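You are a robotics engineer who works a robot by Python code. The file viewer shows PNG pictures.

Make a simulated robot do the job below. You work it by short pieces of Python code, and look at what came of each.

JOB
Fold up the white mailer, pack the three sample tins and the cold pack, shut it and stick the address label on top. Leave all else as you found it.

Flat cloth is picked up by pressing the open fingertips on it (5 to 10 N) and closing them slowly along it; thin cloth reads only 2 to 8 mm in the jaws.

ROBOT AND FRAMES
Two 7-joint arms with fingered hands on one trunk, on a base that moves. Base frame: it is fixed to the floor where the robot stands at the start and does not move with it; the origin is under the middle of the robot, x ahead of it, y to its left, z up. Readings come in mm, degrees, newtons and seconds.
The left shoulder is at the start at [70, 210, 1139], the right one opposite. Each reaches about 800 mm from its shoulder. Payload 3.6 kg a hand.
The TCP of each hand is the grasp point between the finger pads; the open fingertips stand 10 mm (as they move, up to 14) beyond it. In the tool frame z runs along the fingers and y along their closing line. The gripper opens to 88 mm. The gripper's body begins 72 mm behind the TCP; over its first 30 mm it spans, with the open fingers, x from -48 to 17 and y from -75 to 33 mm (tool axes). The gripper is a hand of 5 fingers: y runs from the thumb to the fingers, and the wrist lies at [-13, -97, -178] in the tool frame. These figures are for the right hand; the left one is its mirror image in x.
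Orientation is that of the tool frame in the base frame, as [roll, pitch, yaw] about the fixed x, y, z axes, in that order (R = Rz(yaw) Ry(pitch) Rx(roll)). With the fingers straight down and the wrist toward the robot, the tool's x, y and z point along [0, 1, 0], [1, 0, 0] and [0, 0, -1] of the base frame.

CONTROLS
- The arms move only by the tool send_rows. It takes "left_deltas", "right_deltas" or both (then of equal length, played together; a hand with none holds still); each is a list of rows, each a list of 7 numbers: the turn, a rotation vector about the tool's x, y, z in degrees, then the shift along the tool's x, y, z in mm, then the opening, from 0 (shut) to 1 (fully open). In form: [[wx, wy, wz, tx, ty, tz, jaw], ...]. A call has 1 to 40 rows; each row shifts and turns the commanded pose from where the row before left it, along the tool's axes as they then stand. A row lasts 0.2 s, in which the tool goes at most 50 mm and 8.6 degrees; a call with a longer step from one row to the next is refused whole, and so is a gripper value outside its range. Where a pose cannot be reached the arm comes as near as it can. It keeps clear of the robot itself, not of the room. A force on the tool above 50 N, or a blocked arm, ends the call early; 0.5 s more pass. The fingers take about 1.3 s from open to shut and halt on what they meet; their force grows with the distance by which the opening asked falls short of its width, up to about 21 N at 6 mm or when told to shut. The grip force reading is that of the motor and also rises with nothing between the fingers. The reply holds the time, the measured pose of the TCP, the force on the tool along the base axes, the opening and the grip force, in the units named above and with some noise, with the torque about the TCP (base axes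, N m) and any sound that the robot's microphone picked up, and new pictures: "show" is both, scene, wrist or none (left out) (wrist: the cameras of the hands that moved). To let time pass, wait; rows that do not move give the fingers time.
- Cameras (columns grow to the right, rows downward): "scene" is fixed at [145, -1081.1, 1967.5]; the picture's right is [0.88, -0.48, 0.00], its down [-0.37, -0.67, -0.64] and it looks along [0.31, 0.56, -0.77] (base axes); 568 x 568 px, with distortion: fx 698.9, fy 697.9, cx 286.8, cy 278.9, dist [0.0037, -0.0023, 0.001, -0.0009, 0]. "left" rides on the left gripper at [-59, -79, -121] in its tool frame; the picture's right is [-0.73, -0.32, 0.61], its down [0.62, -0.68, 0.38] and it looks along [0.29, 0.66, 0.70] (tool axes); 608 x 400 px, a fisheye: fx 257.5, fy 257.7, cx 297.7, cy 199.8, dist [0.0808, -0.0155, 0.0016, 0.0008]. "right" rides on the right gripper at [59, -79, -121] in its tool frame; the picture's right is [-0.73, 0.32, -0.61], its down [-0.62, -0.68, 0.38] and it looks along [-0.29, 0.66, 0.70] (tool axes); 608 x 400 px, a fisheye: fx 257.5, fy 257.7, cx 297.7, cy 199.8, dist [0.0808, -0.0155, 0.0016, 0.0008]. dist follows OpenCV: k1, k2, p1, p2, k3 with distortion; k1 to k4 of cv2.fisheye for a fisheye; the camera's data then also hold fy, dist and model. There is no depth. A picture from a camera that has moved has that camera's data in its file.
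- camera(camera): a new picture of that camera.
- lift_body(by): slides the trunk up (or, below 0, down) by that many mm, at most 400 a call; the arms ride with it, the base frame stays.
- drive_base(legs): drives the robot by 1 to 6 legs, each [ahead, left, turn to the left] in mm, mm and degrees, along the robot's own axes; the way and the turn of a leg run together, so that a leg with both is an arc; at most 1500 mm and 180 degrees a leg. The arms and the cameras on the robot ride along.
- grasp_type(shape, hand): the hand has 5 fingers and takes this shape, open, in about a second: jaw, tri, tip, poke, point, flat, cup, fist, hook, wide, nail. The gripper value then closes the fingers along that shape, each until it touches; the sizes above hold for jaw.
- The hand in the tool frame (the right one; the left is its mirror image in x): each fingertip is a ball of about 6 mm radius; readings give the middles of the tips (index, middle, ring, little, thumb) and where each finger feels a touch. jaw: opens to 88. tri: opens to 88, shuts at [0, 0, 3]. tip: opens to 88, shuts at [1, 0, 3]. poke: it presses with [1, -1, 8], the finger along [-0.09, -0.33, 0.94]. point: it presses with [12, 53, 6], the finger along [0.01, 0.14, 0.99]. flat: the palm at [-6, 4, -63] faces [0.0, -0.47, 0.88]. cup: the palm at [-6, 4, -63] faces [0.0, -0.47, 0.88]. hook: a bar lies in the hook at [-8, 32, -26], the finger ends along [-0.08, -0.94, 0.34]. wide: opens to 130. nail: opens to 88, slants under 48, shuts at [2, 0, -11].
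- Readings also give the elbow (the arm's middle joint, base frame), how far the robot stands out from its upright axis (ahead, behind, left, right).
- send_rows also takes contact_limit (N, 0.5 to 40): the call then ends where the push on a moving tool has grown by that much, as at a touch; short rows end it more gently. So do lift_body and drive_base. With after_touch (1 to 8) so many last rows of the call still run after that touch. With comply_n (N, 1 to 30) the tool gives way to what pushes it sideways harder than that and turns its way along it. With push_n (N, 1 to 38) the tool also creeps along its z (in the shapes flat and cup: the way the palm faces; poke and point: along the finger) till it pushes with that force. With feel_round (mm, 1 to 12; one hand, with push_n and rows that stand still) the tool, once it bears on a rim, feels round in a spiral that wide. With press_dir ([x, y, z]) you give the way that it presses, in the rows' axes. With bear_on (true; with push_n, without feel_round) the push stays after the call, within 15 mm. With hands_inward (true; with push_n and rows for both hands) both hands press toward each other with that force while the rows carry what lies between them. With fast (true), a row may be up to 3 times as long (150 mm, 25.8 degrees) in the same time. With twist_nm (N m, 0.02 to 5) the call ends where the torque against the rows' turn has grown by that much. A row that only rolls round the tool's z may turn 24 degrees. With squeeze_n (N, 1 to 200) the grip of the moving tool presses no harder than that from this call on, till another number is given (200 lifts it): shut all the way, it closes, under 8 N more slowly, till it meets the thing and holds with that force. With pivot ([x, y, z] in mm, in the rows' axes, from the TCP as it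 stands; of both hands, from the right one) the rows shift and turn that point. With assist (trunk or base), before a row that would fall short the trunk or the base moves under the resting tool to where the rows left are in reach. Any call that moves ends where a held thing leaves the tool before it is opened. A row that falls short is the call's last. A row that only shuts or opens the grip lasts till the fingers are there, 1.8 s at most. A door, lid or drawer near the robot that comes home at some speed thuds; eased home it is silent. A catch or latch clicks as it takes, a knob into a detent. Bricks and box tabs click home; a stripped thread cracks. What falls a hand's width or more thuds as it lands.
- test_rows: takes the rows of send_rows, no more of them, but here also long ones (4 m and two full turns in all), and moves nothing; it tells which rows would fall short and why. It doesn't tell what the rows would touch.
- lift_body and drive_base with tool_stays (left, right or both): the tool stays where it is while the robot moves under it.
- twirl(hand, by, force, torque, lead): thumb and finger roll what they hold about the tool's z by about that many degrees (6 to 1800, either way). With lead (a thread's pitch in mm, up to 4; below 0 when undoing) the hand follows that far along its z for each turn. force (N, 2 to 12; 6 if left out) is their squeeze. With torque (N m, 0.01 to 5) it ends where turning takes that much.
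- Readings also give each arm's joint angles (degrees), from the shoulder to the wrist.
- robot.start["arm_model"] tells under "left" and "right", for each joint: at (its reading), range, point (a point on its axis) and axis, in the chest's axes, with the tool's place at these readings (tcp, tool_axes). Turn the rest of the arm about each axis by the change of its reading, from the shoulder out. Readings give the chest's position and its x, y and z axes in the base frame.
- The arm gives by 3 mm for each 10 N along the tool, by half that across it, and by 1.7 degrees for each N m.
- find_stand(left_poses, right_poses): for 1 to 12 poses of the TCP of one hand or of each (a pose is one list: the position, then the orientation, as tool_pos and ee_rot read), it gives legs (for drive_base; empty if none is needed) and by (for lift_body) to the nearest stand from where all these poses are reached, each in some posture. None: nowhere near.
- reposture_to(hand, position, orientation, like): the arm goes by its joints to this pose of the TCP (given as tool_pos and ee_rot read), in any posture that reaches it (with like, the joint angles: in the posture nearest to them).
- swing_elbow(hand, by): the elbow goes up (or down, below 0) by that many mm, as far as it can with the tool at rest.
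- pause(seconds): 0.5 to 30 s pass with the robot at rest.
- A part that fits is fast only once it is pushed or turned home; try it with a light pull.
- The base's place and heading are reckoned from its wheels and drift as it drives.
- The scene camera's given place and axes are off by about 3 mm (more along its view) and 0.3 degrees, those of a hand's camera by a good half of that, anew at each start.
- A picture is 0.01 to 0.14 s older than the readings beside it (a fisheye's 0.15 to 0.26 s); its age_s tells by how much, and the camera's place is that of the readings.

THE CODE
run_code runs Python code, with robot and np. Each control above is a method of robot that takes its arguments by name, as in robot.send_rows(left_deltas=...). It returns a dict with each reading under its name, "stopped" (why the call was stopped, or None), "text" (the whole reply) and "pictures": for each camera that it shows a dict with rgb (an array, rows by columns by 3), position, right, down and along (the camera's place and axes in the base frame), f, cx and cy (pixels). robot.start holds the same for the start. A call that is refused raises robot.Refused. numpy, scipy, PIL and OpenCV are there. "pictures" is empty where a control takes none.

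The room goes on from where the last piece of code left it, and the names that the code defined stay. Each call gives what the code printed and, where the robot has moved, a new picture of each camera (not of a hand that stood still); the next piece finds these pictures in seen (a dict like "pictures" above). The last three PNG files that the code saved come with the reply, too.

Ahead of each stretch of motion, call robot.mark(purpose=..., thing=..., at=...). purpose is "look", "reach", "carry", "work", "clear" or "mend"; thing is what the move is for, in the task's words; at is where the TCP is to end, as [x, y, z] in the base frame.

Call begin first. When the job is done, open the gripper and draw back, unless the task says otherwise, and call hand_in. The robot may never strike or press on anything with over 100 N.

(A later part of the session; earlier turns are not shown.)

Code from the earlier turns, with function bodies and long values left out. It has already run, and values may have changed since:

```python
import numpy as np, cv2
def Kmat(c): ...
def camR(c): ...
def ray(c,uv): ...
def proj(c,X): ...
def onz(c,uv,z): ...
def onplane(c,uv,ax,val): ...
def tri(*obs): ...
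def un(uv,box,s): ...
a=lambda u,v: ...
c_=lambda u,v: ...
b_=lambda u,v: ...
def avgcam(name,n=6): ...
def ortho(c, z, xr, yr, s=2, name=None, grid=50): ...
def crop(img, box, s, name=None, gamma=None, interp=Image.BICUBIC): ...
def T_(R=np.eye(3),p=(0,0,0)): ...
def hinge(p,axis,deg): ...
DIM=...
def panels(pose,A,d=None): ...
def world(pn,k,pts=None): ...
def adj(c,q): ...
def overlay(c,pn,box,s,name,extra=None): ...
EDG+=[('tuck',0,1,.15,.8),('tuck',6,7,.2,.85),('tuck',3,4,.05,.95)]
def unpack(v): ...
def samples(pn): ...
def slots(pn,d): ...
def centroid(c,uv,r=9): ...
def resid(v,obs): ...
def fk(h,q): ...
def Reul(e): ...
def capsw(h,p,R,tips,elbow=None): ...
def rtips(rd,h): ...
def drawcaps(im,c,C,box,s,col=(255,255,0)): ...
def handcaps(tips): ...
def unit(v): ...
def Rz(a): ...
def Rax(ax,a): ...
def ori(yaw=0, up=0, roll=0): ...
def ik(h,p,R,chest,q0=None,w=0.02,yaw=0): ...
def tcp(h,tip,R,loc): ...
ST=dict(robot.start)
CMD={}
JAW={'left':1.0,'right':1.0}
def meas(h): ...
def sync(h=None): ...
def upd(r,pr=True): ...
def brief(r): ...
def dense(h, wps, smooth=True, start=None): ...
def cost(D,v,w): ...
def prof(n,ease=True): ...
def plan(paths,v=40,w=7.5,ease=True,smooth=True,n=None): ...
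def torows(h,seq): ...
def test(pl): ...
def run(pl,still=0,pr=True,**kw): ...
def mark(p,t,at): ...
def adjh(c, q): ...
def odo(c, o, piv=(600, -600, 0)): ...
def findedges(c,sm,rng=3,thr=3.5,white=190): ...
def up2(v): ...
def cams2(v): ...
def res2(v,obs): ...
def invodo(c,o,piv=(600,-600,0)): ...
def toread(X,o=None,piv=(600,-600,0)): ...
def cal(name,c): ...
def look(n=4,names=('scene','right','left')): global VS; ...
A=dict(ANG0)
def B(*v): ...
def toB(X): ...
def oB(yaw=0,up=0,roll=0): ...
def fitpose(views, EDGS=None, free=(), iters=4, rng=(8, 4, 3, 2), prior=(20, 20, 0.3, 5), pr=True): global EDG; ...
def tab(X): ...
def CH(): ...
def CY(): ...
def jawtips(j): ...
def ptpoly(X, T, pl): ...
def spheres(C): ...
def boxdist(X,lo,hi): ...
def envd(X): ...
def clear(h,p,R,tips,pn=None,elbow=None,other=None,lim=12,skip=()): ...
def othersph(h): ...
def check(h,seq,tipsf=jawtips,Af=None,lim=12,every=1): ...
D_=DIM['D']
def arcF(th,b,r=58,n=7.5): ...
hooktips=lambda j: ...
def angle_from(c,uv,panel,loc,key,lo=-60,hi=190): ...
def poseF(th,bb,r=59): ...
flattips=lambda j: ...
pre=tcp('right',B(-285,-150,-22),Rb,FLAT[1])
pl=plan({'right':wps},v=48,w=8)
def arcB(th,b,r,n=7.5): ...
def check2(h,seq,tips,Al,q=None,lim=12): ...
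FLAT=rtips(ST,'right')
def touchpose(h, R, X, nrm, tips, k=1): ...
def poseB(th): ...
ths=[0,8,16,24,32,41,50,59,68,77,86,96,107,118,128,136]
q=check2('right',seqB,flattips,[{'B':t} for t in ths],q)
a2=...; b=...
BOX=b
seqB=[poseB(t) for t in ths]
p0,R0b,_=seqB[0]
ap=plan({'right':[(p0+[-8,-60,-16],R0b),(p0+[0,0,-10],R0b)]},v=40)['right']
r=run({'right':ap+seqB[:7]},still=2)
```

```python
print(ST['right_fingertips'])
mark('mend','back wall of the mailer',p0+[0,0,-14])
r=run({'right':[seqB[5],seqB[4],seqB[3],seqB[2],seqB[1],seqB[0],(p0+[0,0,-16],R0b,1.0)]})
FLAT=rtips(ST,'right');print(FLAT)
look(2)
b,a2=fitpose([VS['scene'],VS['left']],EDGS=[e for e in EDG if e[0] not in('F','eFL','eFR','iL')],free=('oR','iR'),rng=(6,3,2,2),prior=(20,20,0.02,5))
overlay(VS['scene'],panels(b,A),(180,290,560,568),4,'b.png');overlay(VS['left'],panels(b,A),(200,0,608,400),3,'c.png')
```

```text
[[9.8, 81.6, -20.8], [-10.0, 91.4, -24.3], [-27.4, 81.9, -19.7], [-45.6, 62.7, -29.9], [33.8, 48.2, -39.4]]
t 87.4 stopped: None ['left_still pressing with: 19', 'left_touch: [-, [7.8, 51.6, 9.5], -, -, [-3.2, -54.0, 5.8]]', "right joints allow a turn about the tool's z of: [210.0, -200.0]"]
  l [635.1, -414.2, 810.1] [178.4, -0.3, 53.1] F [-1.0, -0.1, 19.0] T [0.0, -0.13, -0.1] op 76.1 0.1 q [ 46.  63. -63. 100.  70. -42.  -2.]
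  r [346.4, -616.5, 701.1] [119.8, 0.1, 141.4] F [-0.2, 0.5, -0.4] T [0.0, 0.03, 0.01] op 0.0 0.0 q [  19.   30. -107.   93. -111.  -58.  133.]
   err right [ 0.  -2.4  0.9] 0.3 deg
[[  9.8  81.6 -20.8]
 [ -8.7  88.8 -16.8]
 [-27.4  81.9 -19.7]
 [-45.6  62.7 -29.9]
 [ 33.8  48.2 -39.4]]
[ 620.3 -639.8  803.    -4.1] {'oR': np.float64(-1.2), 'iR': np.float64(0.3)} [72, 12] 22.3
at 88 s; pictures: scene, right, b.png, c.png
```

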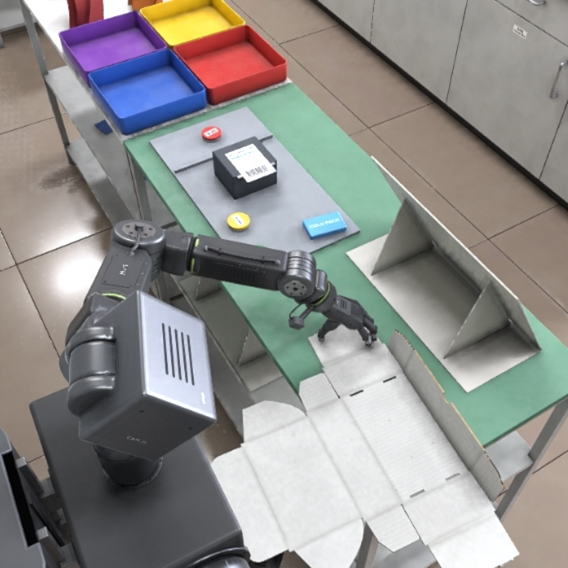

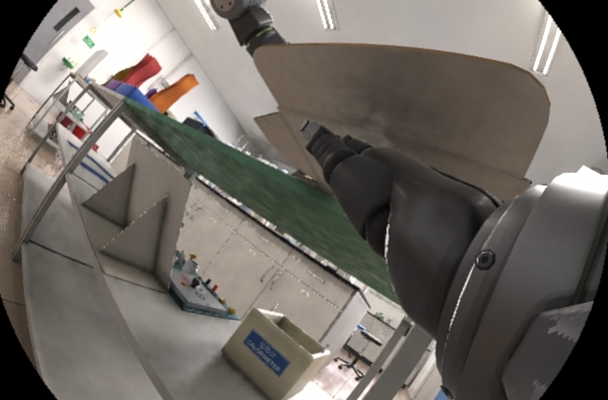

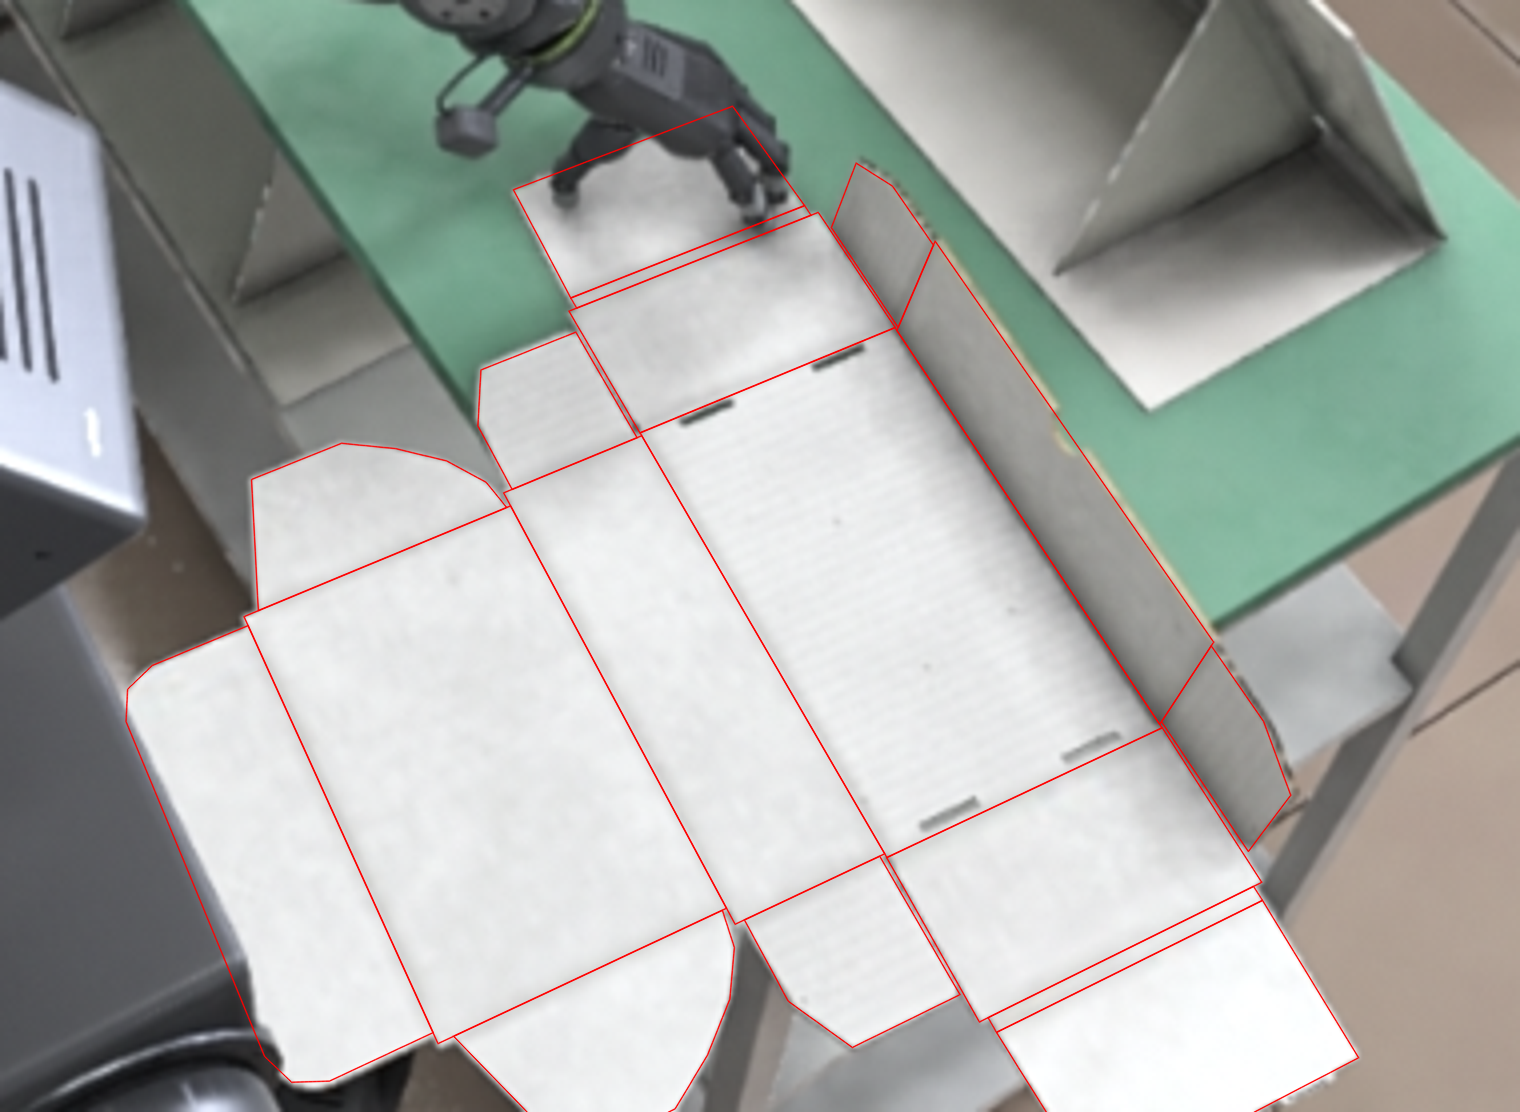

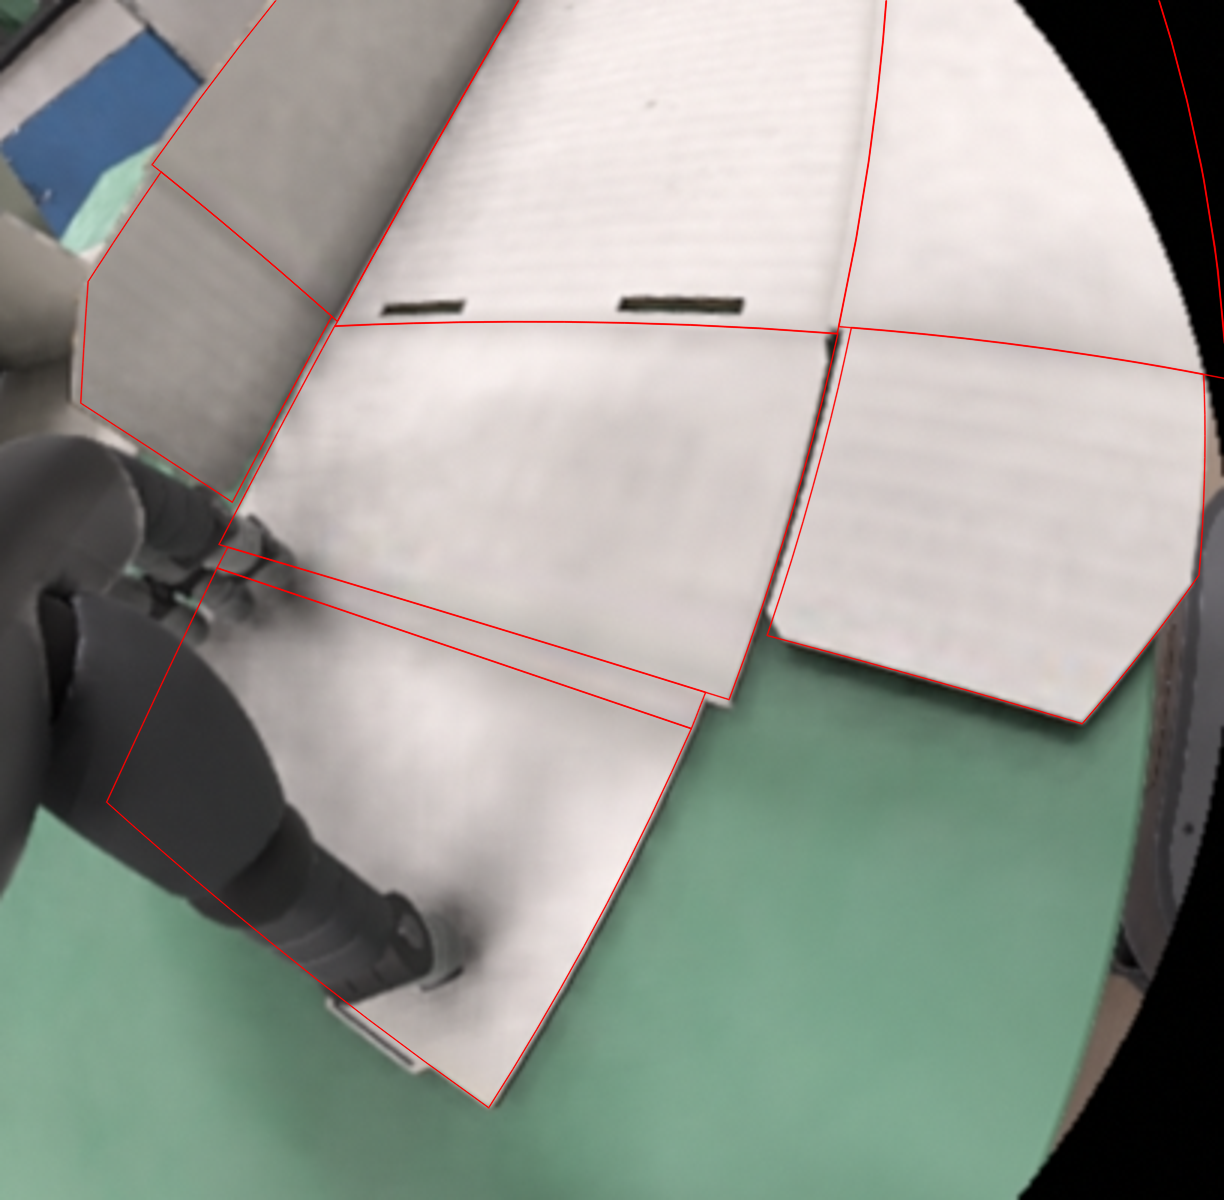

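```python
BOX=b;A.update(oR=0,iR=0,F=80)
pns=[panels(BOX,dict(A,B=t)) for t in (125,132,138)]
res=[]
for yw in (-90,-75,-60,-45):
  for jw in (1.0,0.7):
    tp=jawtips(jw)
    for rl in (0,-12):
      R=oB(yw,0.8,rl)
      for fb in (125,140,155):
        for fa in (25,35,45):
            p=tcp('left',B(fa,fb,6),R,tp[1]);X,rr,nm=spheres(capsw('left',p,R,tp))
            d1=min((ptpoly(X.copy(),*pn_[k])-rr).min() for pn_ in pns for k in ('dL','lid','eBL','tuck'));d2=(ptpoly(X.copy(),*pns[0]['eFL'])-rr).min()
            th=toB(p+R@(tp[4]*[-1,1,1]))
            res.append((fb,round(min(d1,d2),1),round(d1,1),round(d2,1),yw,jw,rl,fa,np.round(th)))
for fb in (125,140,155):
    for x in sorted([x for x in res if x[0]==fb],key=lambda x:-x[1])[:6]: print(x)
```

```text
(125, np.float64(-3.7), np.float64(-3.2), np.float64(-3.7), -90, 1.0, -12, 35, array([ 27., 225.,   8.]))
(125, np.float64(-5.3), np.float64(-5.3), np.float64(-3.8), -90, 1.0, 0, 45, array([ 36., 225.,   7.]))
(125, np.float64(-5.5), np.float64(2.8), np.float64(-5.5), -90, 1.0, -12, 45, array([ 37., 225.,   8.]))
(125, np.float64(-6.9), np.float64(-2.1), np.float64(-6.9), -90, 0.7, -12, 45, array([ 36., 199.,   7.]))
(125, np.float64(-7.7), np.float64(-7.7), np.float64(6.1), -90, 1.0, 0, 35, array([ 26., 225.,   7.]))
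(125, np.float64(-7.9), np.float64(-7.9), np.float64(4.4), -90, 1.0, -12, 25, array([ 17., 225.,   8.]))
(140, np.float64(2.1), np.float64(2.1), np.float64(6.1), -90, 1.0, 0, 35, array([ 26., 240.,   7.]))
(140, np.float64(1.6), np.float64(1.6), np.float64(6.3), -90, 1.0, -12, 25, array([ 17., 240.,   8.]))
(140, np.float64(1.2), np.float64(1.2), np.float64(10.8), -75, 1.0, -12, 25, array([ -9., 234.,   8.]))
(140, np.float64(0.3), np.float64(0.3), np.float64(1.0), -75, 1.0, -12, 35, array([  1., 234.,   8.]))
(140, np.float64(-1.1), np.float64(-1.1), np.float64(15.2), -60, 1.0, -12, 25, array([-32., 222.,   8.]))
(140, np.float64(-1.2), np.float64(-1.2), np.float64(15.9), -90, 1.0, 0, 25, array([ 16., 240.,   7.]))
(155, np.float64(10.8), np.float64(12.3), np.float64(10.8), -75, 1.0, -12, 25, array([ -9., 249.,   8.]))
(155, np.float64(10.1), np.float64(10.1), np.float64(15.9), -90, 1.0, 0, 25, array([ 16., 255.,   7.]))
(155, np.float64(10.0), np.float64(10.0), np.float64(17.4), -75, 1.0, 0, 25, array([-10., 249.,   7.]))
(155, np.float64(9.9), np.float64(9.9), np.float64(15.2), -60, 1.0, -12, 25, array([-32., 237.,   8.]))
(155, np.float64(8.3), np.float64(8.3), np.float64(20.6), -60, 1.0, 0, 25, array([-33., 237.,   7.]))
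(155, np.float64(7.6), np.float64(9.3), np.float64(7.6), -75, 1.0, 0, 35, array([  0., 249.,   7.]))
at 88 s; pictures: none, as the robot has not moved
```

```python
RQ=oB(-66,0.8,-5);PQ=tcp('left',B(27,150,7.5),RQ,jawtips(1)[1])
pL=meas('left')[0];CMD['left']=(pL+[0,0,-5.5],CMD['left'][1])
def poseB(th):
    rr=np.interp(th,[0,30,52,75,88],[180,176,130,72,57]);bb=np.interp(th,[0,25,50,85],[66,68,76,88])
    R=oB(np.interp(th,[0,40,90,138],[52,48,40,34]),np.interp(th,[0,30,90,138],[62,55,28,8]))
    t=np.radians(th);nrm=Rz(BOX[3])@np.array([np.sin(t),0,np.cos(t)])
    return (touchpose('right',R,arcB(th,bb,rr),nrm,FLAT),R,1.0)
ths=[0,8,16,24,32,41,50,59,68,77,86,96,107,118,128,136]
seqB=[poseB(t) for t in ths];p0,R0b,_=seqB[0]
pl=plan({'left':[(pL+[0,-3,7],None),(PQ+[0,3,6],RQ),(PQ,RQ)],'right':[(p0+[0,0,-12],R0b)]},v=18,w=5)
q=check2('right',seqB[::2],flattips,[{'B':t} for t in ths[::2]])
r=test(pl)
mark('mend','back wall of the mailer',PQ)
r=run(pl);p,R=CMD['left']
r=run({'left':[(p,R,1.0)]*5},push_n=20,bear_on=True);CMD['left']=(CMD['left'][0],RQ)
mark('work','back wall of the mailer',seqB[4][0])
r=run({'right':seqB[:5]},still=2)
look(1)
overlay(VS['scene'],panels(BOX,dict(A,B=32)),(180,290,560,568),4,'b.png');overlay(VS['left'],panels(BOX,dict(A,B=32)),(200,0,608,400),3,'c.png')
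```

```text
0 {'B': 0} [-273.   50.  -94.] q [  14.   23. -101.   89. -110.  -57.  129.] e0 m24 ['lid-t1 0', 'tuck-t0 6']
1 {'B': 16} [-270.   48.  -43.] q [  12.   28.  -96.  105. -100.  -49.  113.] e0 m32 ['lid-t1 0']
2 {'B': 32} [-252.   47.    1.] q [ 12.  30. -91. 118. -83. -45.  95.] e0 m26 ['lid-t2 0']
3 {'B': 50} [-206.   46.   19.] q [ 20.  30. -89. 124. -56. -48.  78.] e0 m20 ['lid-t2 0']
4 {'B': 68} [-166.   47.   10.] q [ 26.  27. -85. 122. -38. -52.  70.] e0 m22 ['B-t2 7', 'lid-t2 -0']
5 {'B': 86} [-146.   50.   -1.] q [ 28.  24. -83. 120. -25. -58.  63.] e0 m23 ['B-t2 -0', 'lid-t2 8']
6 {'B': 107} [-131.   48.   11.] q [ 31.  20. -78. 120. -10. -68.  55.] e0 m13 ['B-t2 0', 'lid-t2 8']
7 {'B': 128} [-116.   47.   16.] q [ 37.  16. -75. 117.   2. -77.  53.] e0 m4 ['B-t2 0', 'lid-t2 7']
test 10 rows: every row is in reach
left fingertips at the last pose, as now bent (base frame): [[645.0, -498.0, 810.0], [658.0, -494.0, 807.0], [671.0, -489.0, 809.0], [684.0, -482.0, 824.0], [615.0, -405.0, 809.0]]
right fingertips at the last pose, as now bent (base frame): [[358.0, -550.0, 778.0], [377.0, -557.0, 783.0], [386.0, -574.0, 778.0], [388.0, -600.0, 766.0], [318.0, -558.0, 757.0]]
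t 93.0 stopped: None ['left_touch: [-, [12.8, 51.5, 8.7], -, -, [1.5, -50.7, 6.7]]', "left joints allow a turn about the tool's z of: [40.0, -90.0]", "right joints allow a turn about the tool's z of: [170.0, -150.0]"]
  l [631.8, -448.4, 812.7] [178.7, 4.9, 20.0] F [0.7, 0.7, 2.3] T [-0.07, -0.05, 0.0] op 80.4 0.0 q [ 50.  53. -60.  85. 100. -61. -51.]
  r [353.7, -572.2, 695.8] [118.1, 0.0, 138.1] F [-0.1, -0.6, 0.7] T [0.0, -0.02, 0.02] op 0.0 0.0 q [  16.   22. -104.   86. -110.  -60.  131.]
   err left [-0.8 -0.4 -0.9] 0.5 deg
   err right [ 2.4 -1.9 -1.4] 0.2 deg
t 94.2 stopped: None ['left_mean force: [-0.31, 3.24, 13.71]', 'left_still pressing with: 20', 'left_touch: [-, [13.9, 51.8, 9.7], -, -, [3.6, -52.8, 6.3]]', 'right_mean force: [-0.18, -0.04, -0.02]', "left joints allow a turn about the tool's z of: [40.0, -90.0]"]
  l [632.8, -448.6, 811.0] [177.9, 4.5, 20.1] F [-1.9, 3.9, 19.6] T [-0.33, -0.35, 0.04] op 80.8 0.0 q [ 50.  53. -60.  84. 100. -60. -52.]
  r [352.3, -572.0, 695.8] [118.1, 0.0, 138.3] F [0.1, -0.6, 0.0] T [0.0, 0.02, 0.03] op 0.0 0.0 q [  16.   22. -104.   86. -110.  -60.  131.]
t 96.2 stopped: None ['left_mean force: [-0.7, 3.96, 19.66]', 'left_still pressing with: 20', 'left_touch: [-, [13.2, 53.2, 8.9], -, -, [4.0, -53.6, 6.5]]', 'right_mean force: [-0.83, -0.26, -1.52]', 'right_touch: [-, [-13.1, 96.3, -16.6], [-31.3, 87.5, -19.6], -, -]', "right joints allow a turn about the tool's z of: [110.0, -140.0]"]
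  l [633.0, -448.3, 811.1] [178.0, 4.3, 20.2] F [0.1, 3.6, 19.2] T [-0.23, -0.3, 0.11] op 78.9 0.0 q [ 50.  53. -60.  84. 100. -60. -52.]
  r [370.7, -576.3, 801.8] [126.2, 0.2, 134.9] F [-1.4, 0.4, -1.7] T [0.0, -0.03, 0.0] op 0.0 0.0 q [ 15.  31. -94. 118. -82. -47.  96.]
   err right [-1.1 -1.3 -2.5] 0.4 deg
at 96 s; pictures: scene, right, left, b.png, c.png
```

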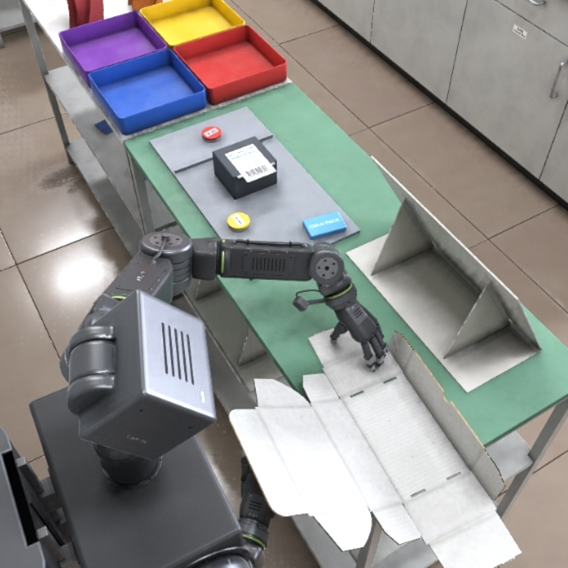

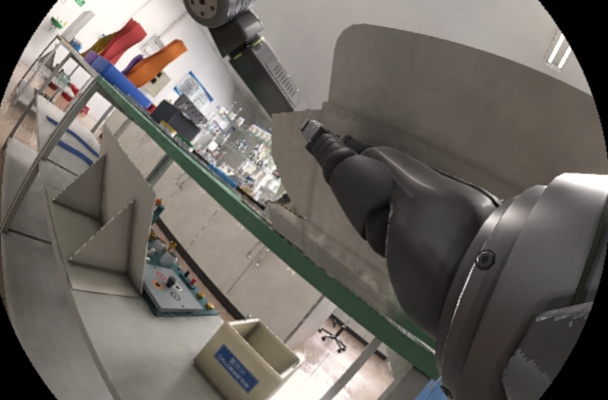

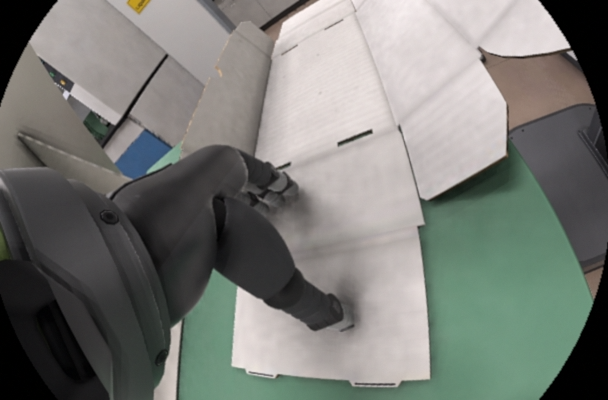

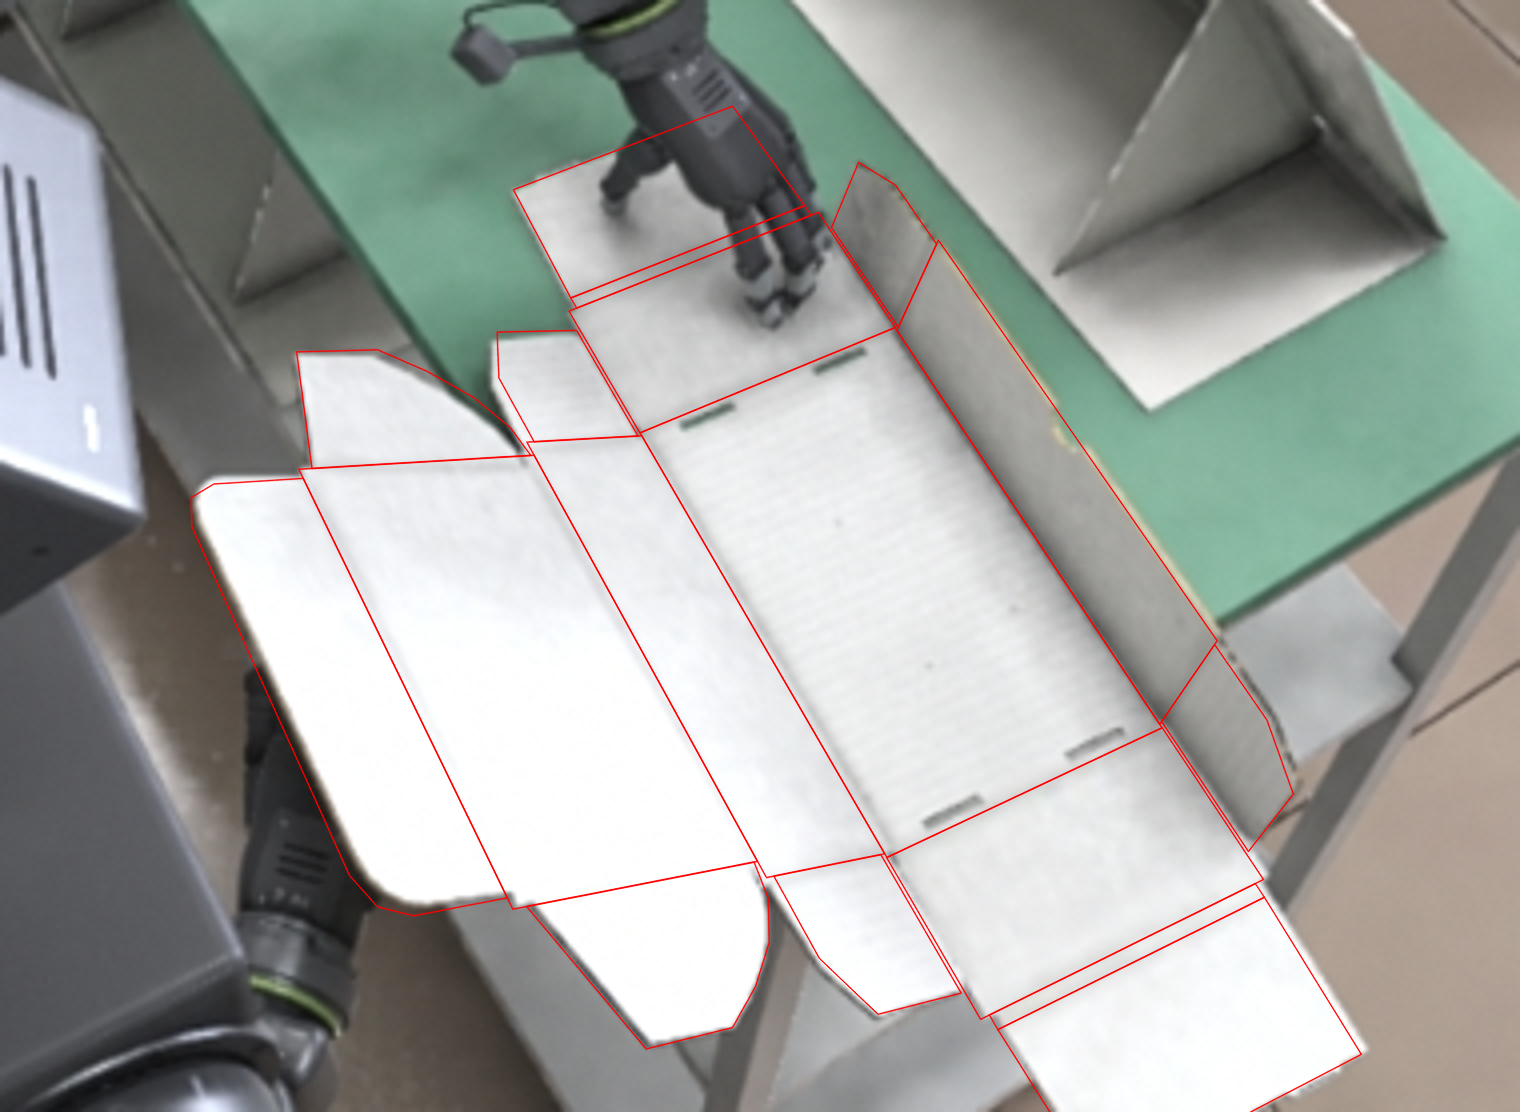

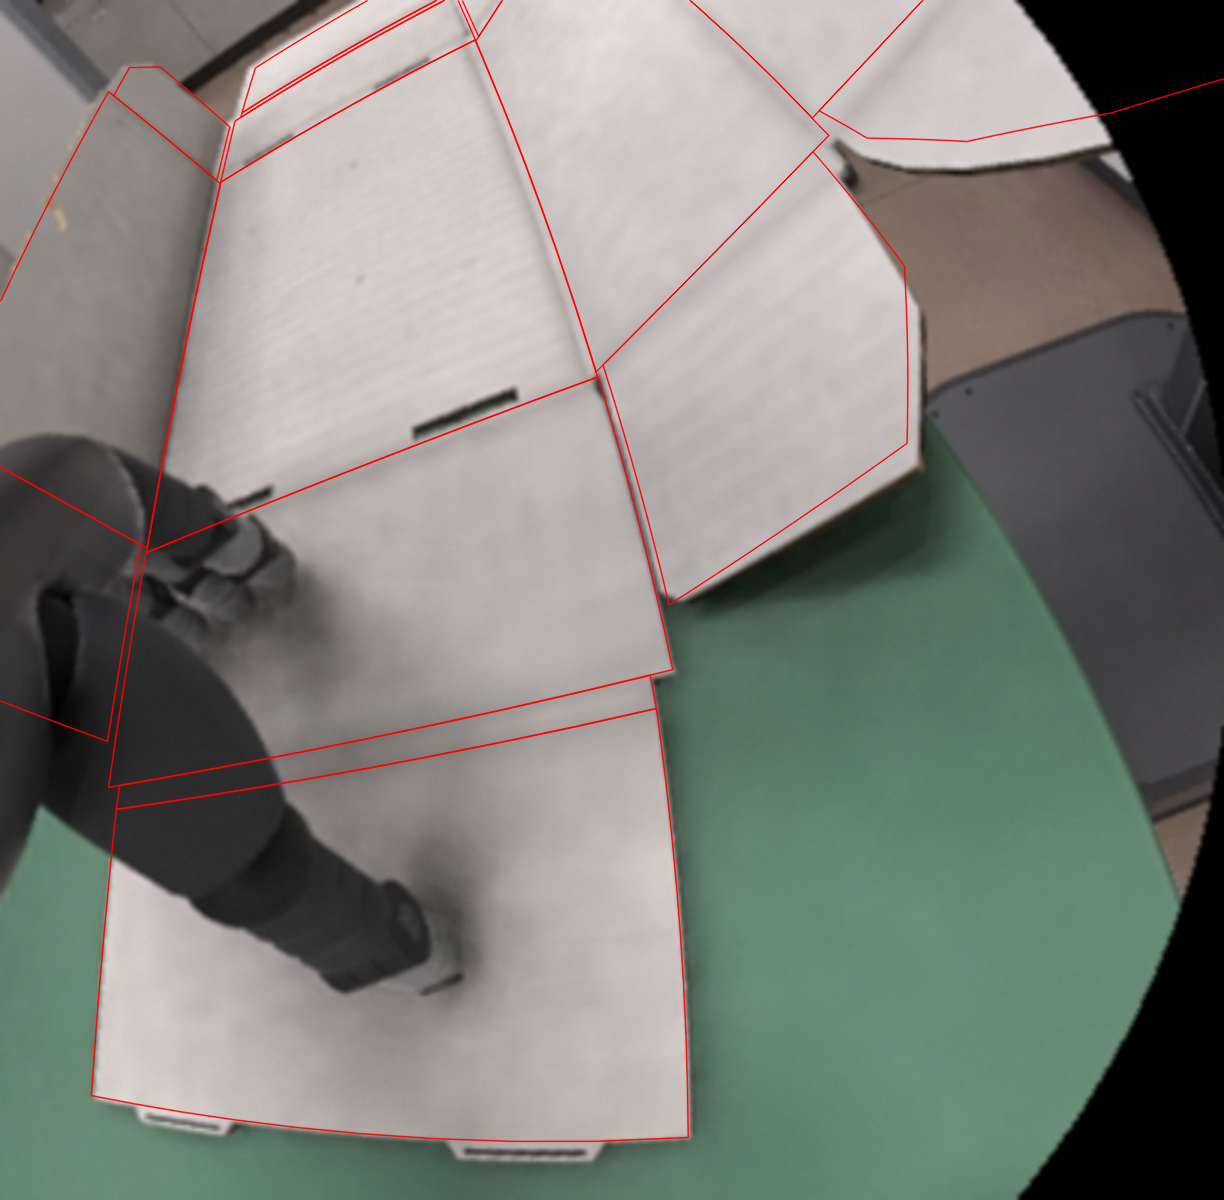

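```python
mark('work','back wall of the mailer',seqB[12][0])
r=run({'right':seqB[5:13]},still=2);print(r['right_fingertips'])
look(1)
overlay(VS['scene'],panels(BOX,dict(A,B=100)),(220,250,560,568),4,'b.png');overlay(VS['left'],panels(BOX,dict(A,B=100)),(200,0,608,400),3,'c.png')
```

```text
t 99.1 stopped: None ['left_mean force: [-0.65, 4.3, 20.01]', 'left_still pressing with: 20', 'left_touch: [-, [13.2, 52.1, 9.0], -, -, [2.7, -53.1, 6.4]]', 'right_mean force: [-1.99, -1.59, 3.59]', 'right_touch: [-, -, [-32.1, 91.1, -25.7], -, -]', "right joints allow a turn about the tool's z of: [40.0, -90.0]"]
  l [632.3, -449.4, 812.1] [178.1, 4.3, 20.2] F [0.3, 4.8, 19.9] T [-0.49, -0.41, 0.16] op 78.9 0.0 q [ 50.  53. -60.  84. 100. -60. -52.]
  r [492.7, -582.9, 816.0] [158.6, 0.3, 123.6] F [-2.9, -2.7, 3.9] T [0.26, -0.45, -0.17] op 0.0 0.0 q [ 36.  21. -82. 121. -10. -69.  60.]
   err right [0.2 0.  2.2] 0.6 deg
[[9.8, 81.6, -20.8], [-9.5, 89.4, -16.5], [-30.3, 85.4, -25.8], [-45.6, 62.7, -29.9], [33.8, 48.2, -39.4]]
at 99 s; pictures: scene, right, b.png, c.png
```

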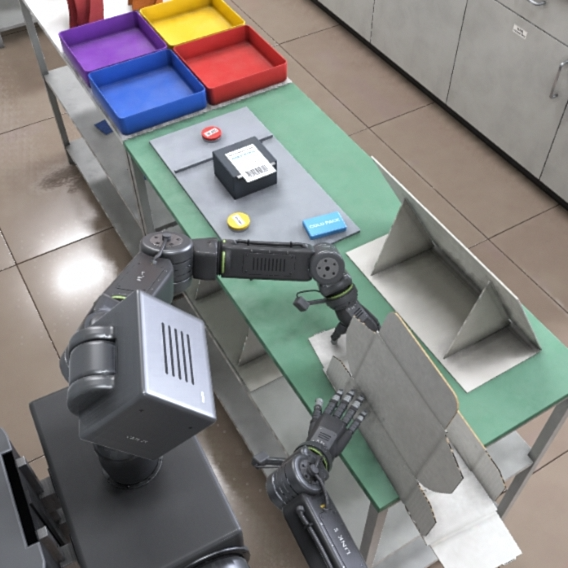

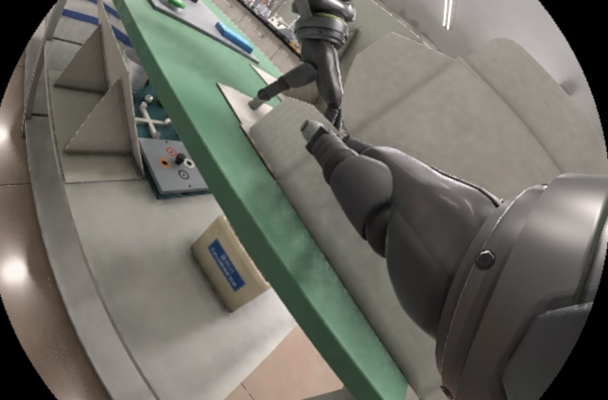

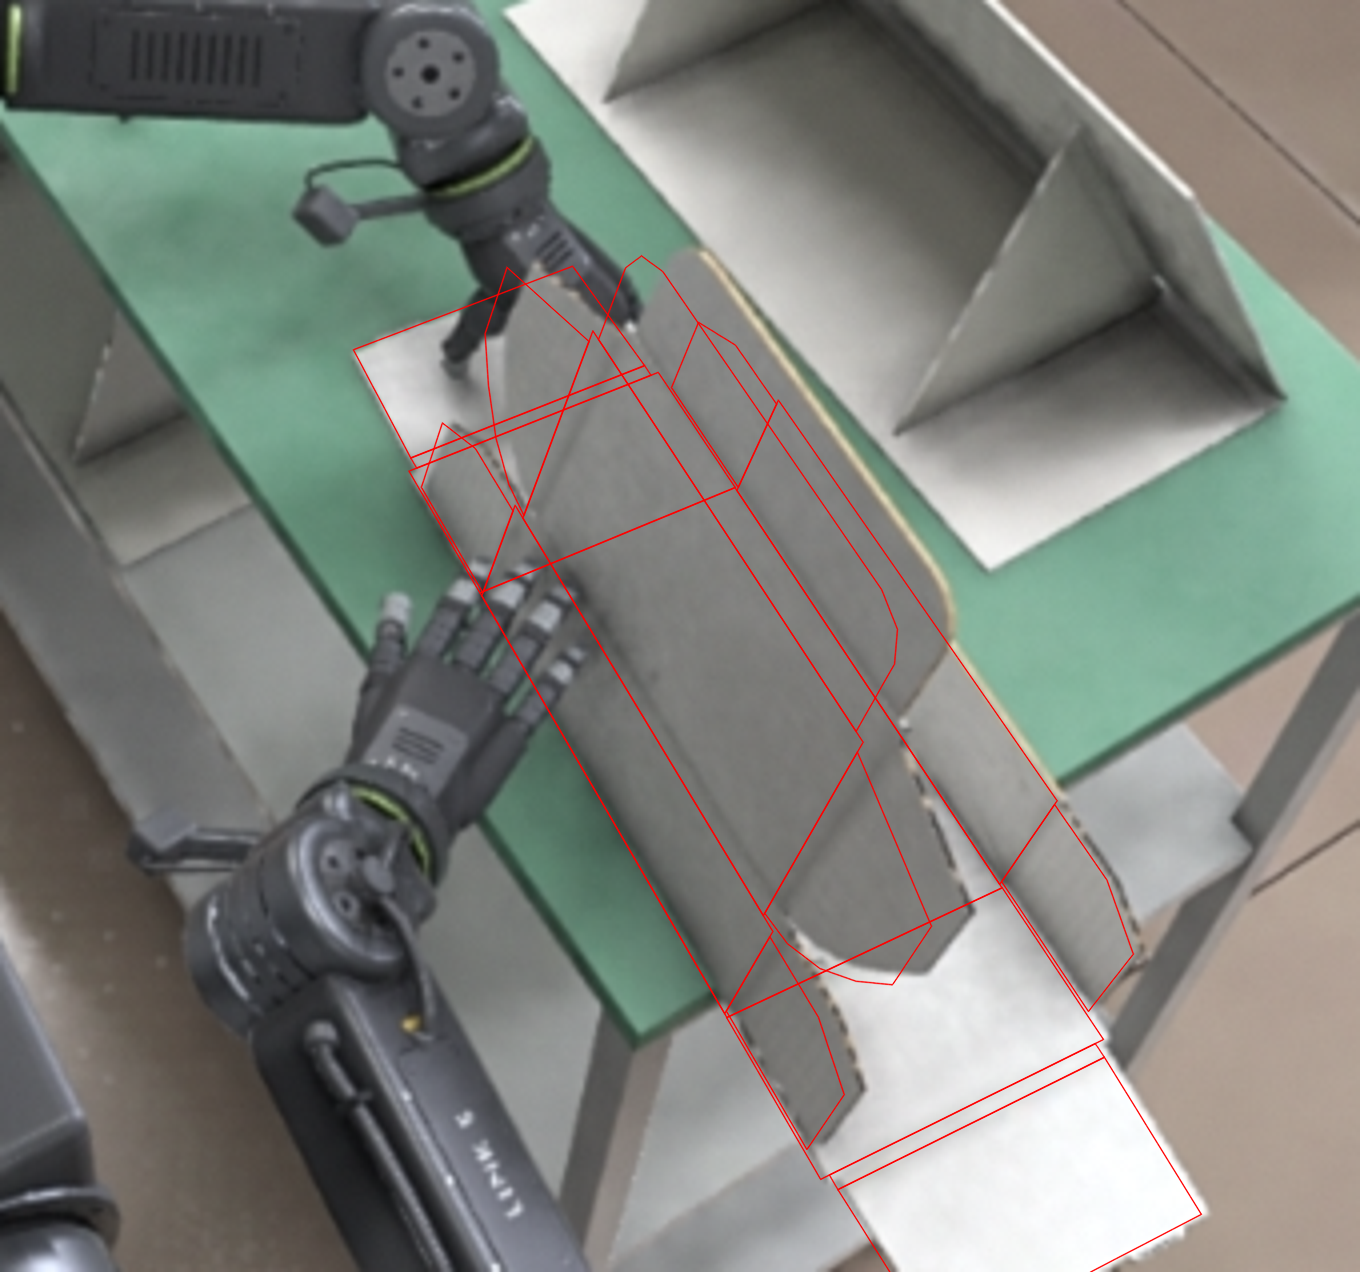

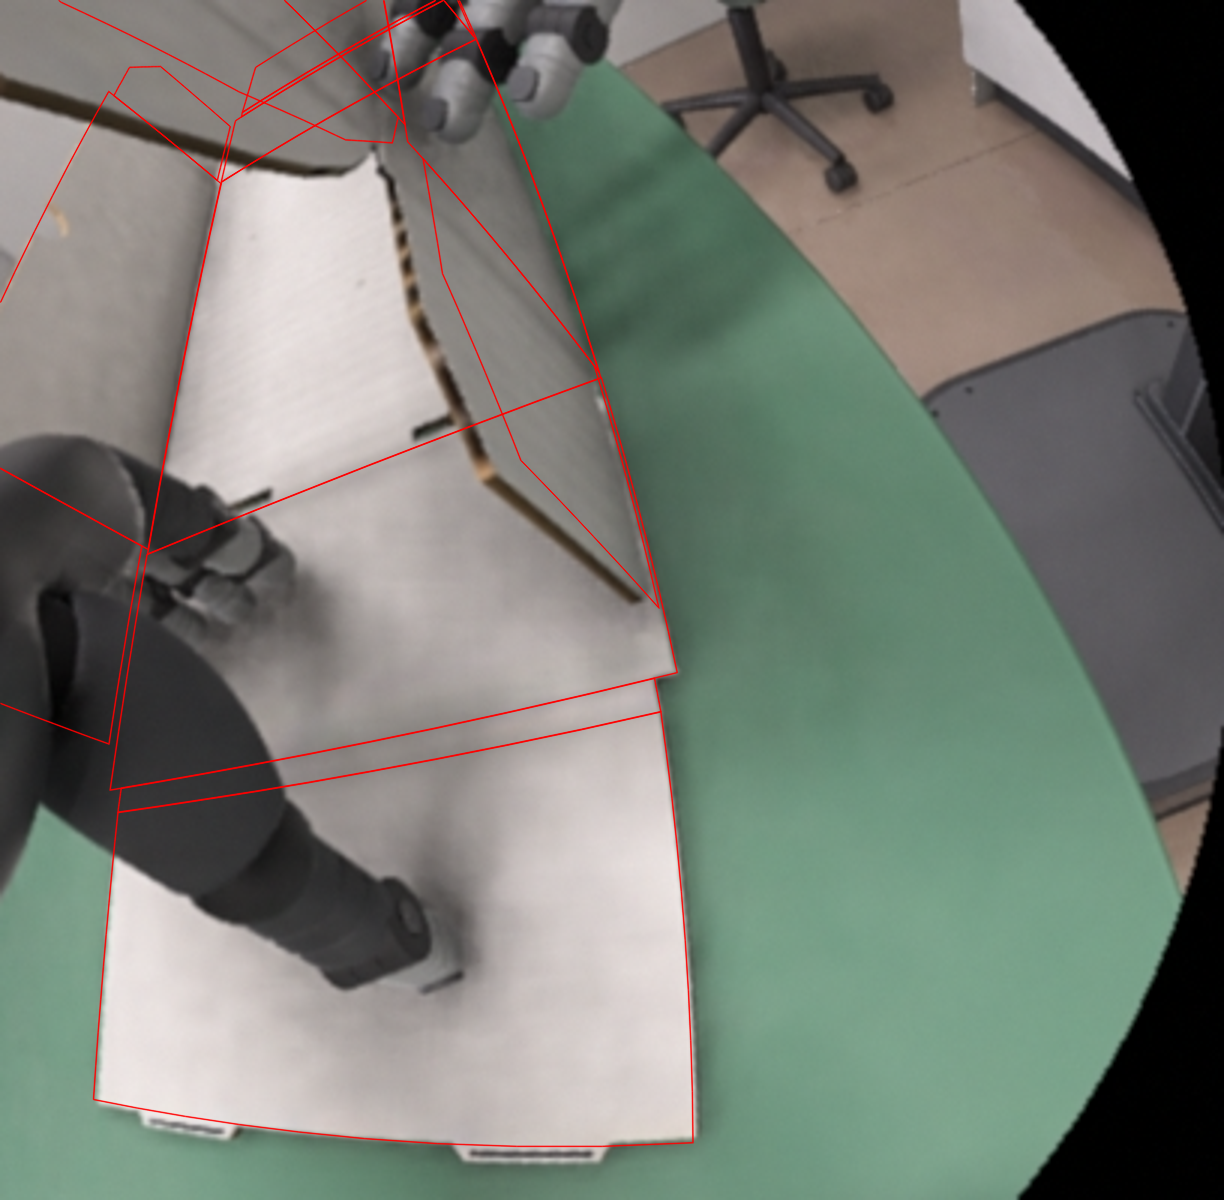

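```python
seq=[poseB(t) for t in (117,126,134,140)];test({'right':seq})
mark('work','back wall of the mailer',seq[-1][0])
r=run({'right':seq},still=3);print(r['right_fingertips'])
look(1)
overlay(VS['scene'],panels(BOX,dict(A,B=136)),(220,250,560,568),4,'b.png');overlay(VS['left'],panels(BOX,dict(A,B=136)),(100,0,508,400),3,'c.png')
```

```text
test 4 rows: every row is in reach
right fingertips at the last pose, as now bent (base frame): [[579.0, -538.0, 848.0], [596.0, -550.0, 844.0], [601.0, -569.0, 850.0], [591.0, -596.0, 855.0], [537.0, -534.0, 862.0]]
t 103.4 stopped: None ['left_mean force: [0.57, 3.63, 20.08]', 'left_still pressing with: 20', 'left_touch: [-, [12.9, 52.5, 9.3], -, -, [4.4, -52.5, 6.9]]', 'right_mean force: [-3.83, -0.7, 3.23]', 'right_touch: [-, -, [-27.0, 82.4, -12.8], -, -]', "right joints allow a turn about the tool's z of: [0.0, -190.0]"]
  l [632.6, -449.6, 812.3] [178.3, 4.4, 20.1] F [1.5, 2.7, 19.9] T [-0.3, -0.38, 0.16] op 78.5 0.1 q [ 50.  53. -60.  84. 100. -60. -51.]
  r [516.2, -584.5, 817.6] [172.0, 0.2, 120.6] F [-3.7, 0.7, 2.2] T [0.01, -0.26, 0.1] op 0.0 0.0 q [ 41.  16. -77. 115.   9. -79.  55.]
   err right [0.  0.4 0.1] 0.7 deg
[[9.8, 81.6, -20.8], [-9.5, 89.4, -16.5], [-23.0, 76.2, -14.2], [-45.6, 62.7, -29.9], [33.8, 48.2, -39.4]]
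at 104 s; pictures: scene, right, b.png, c.png
```

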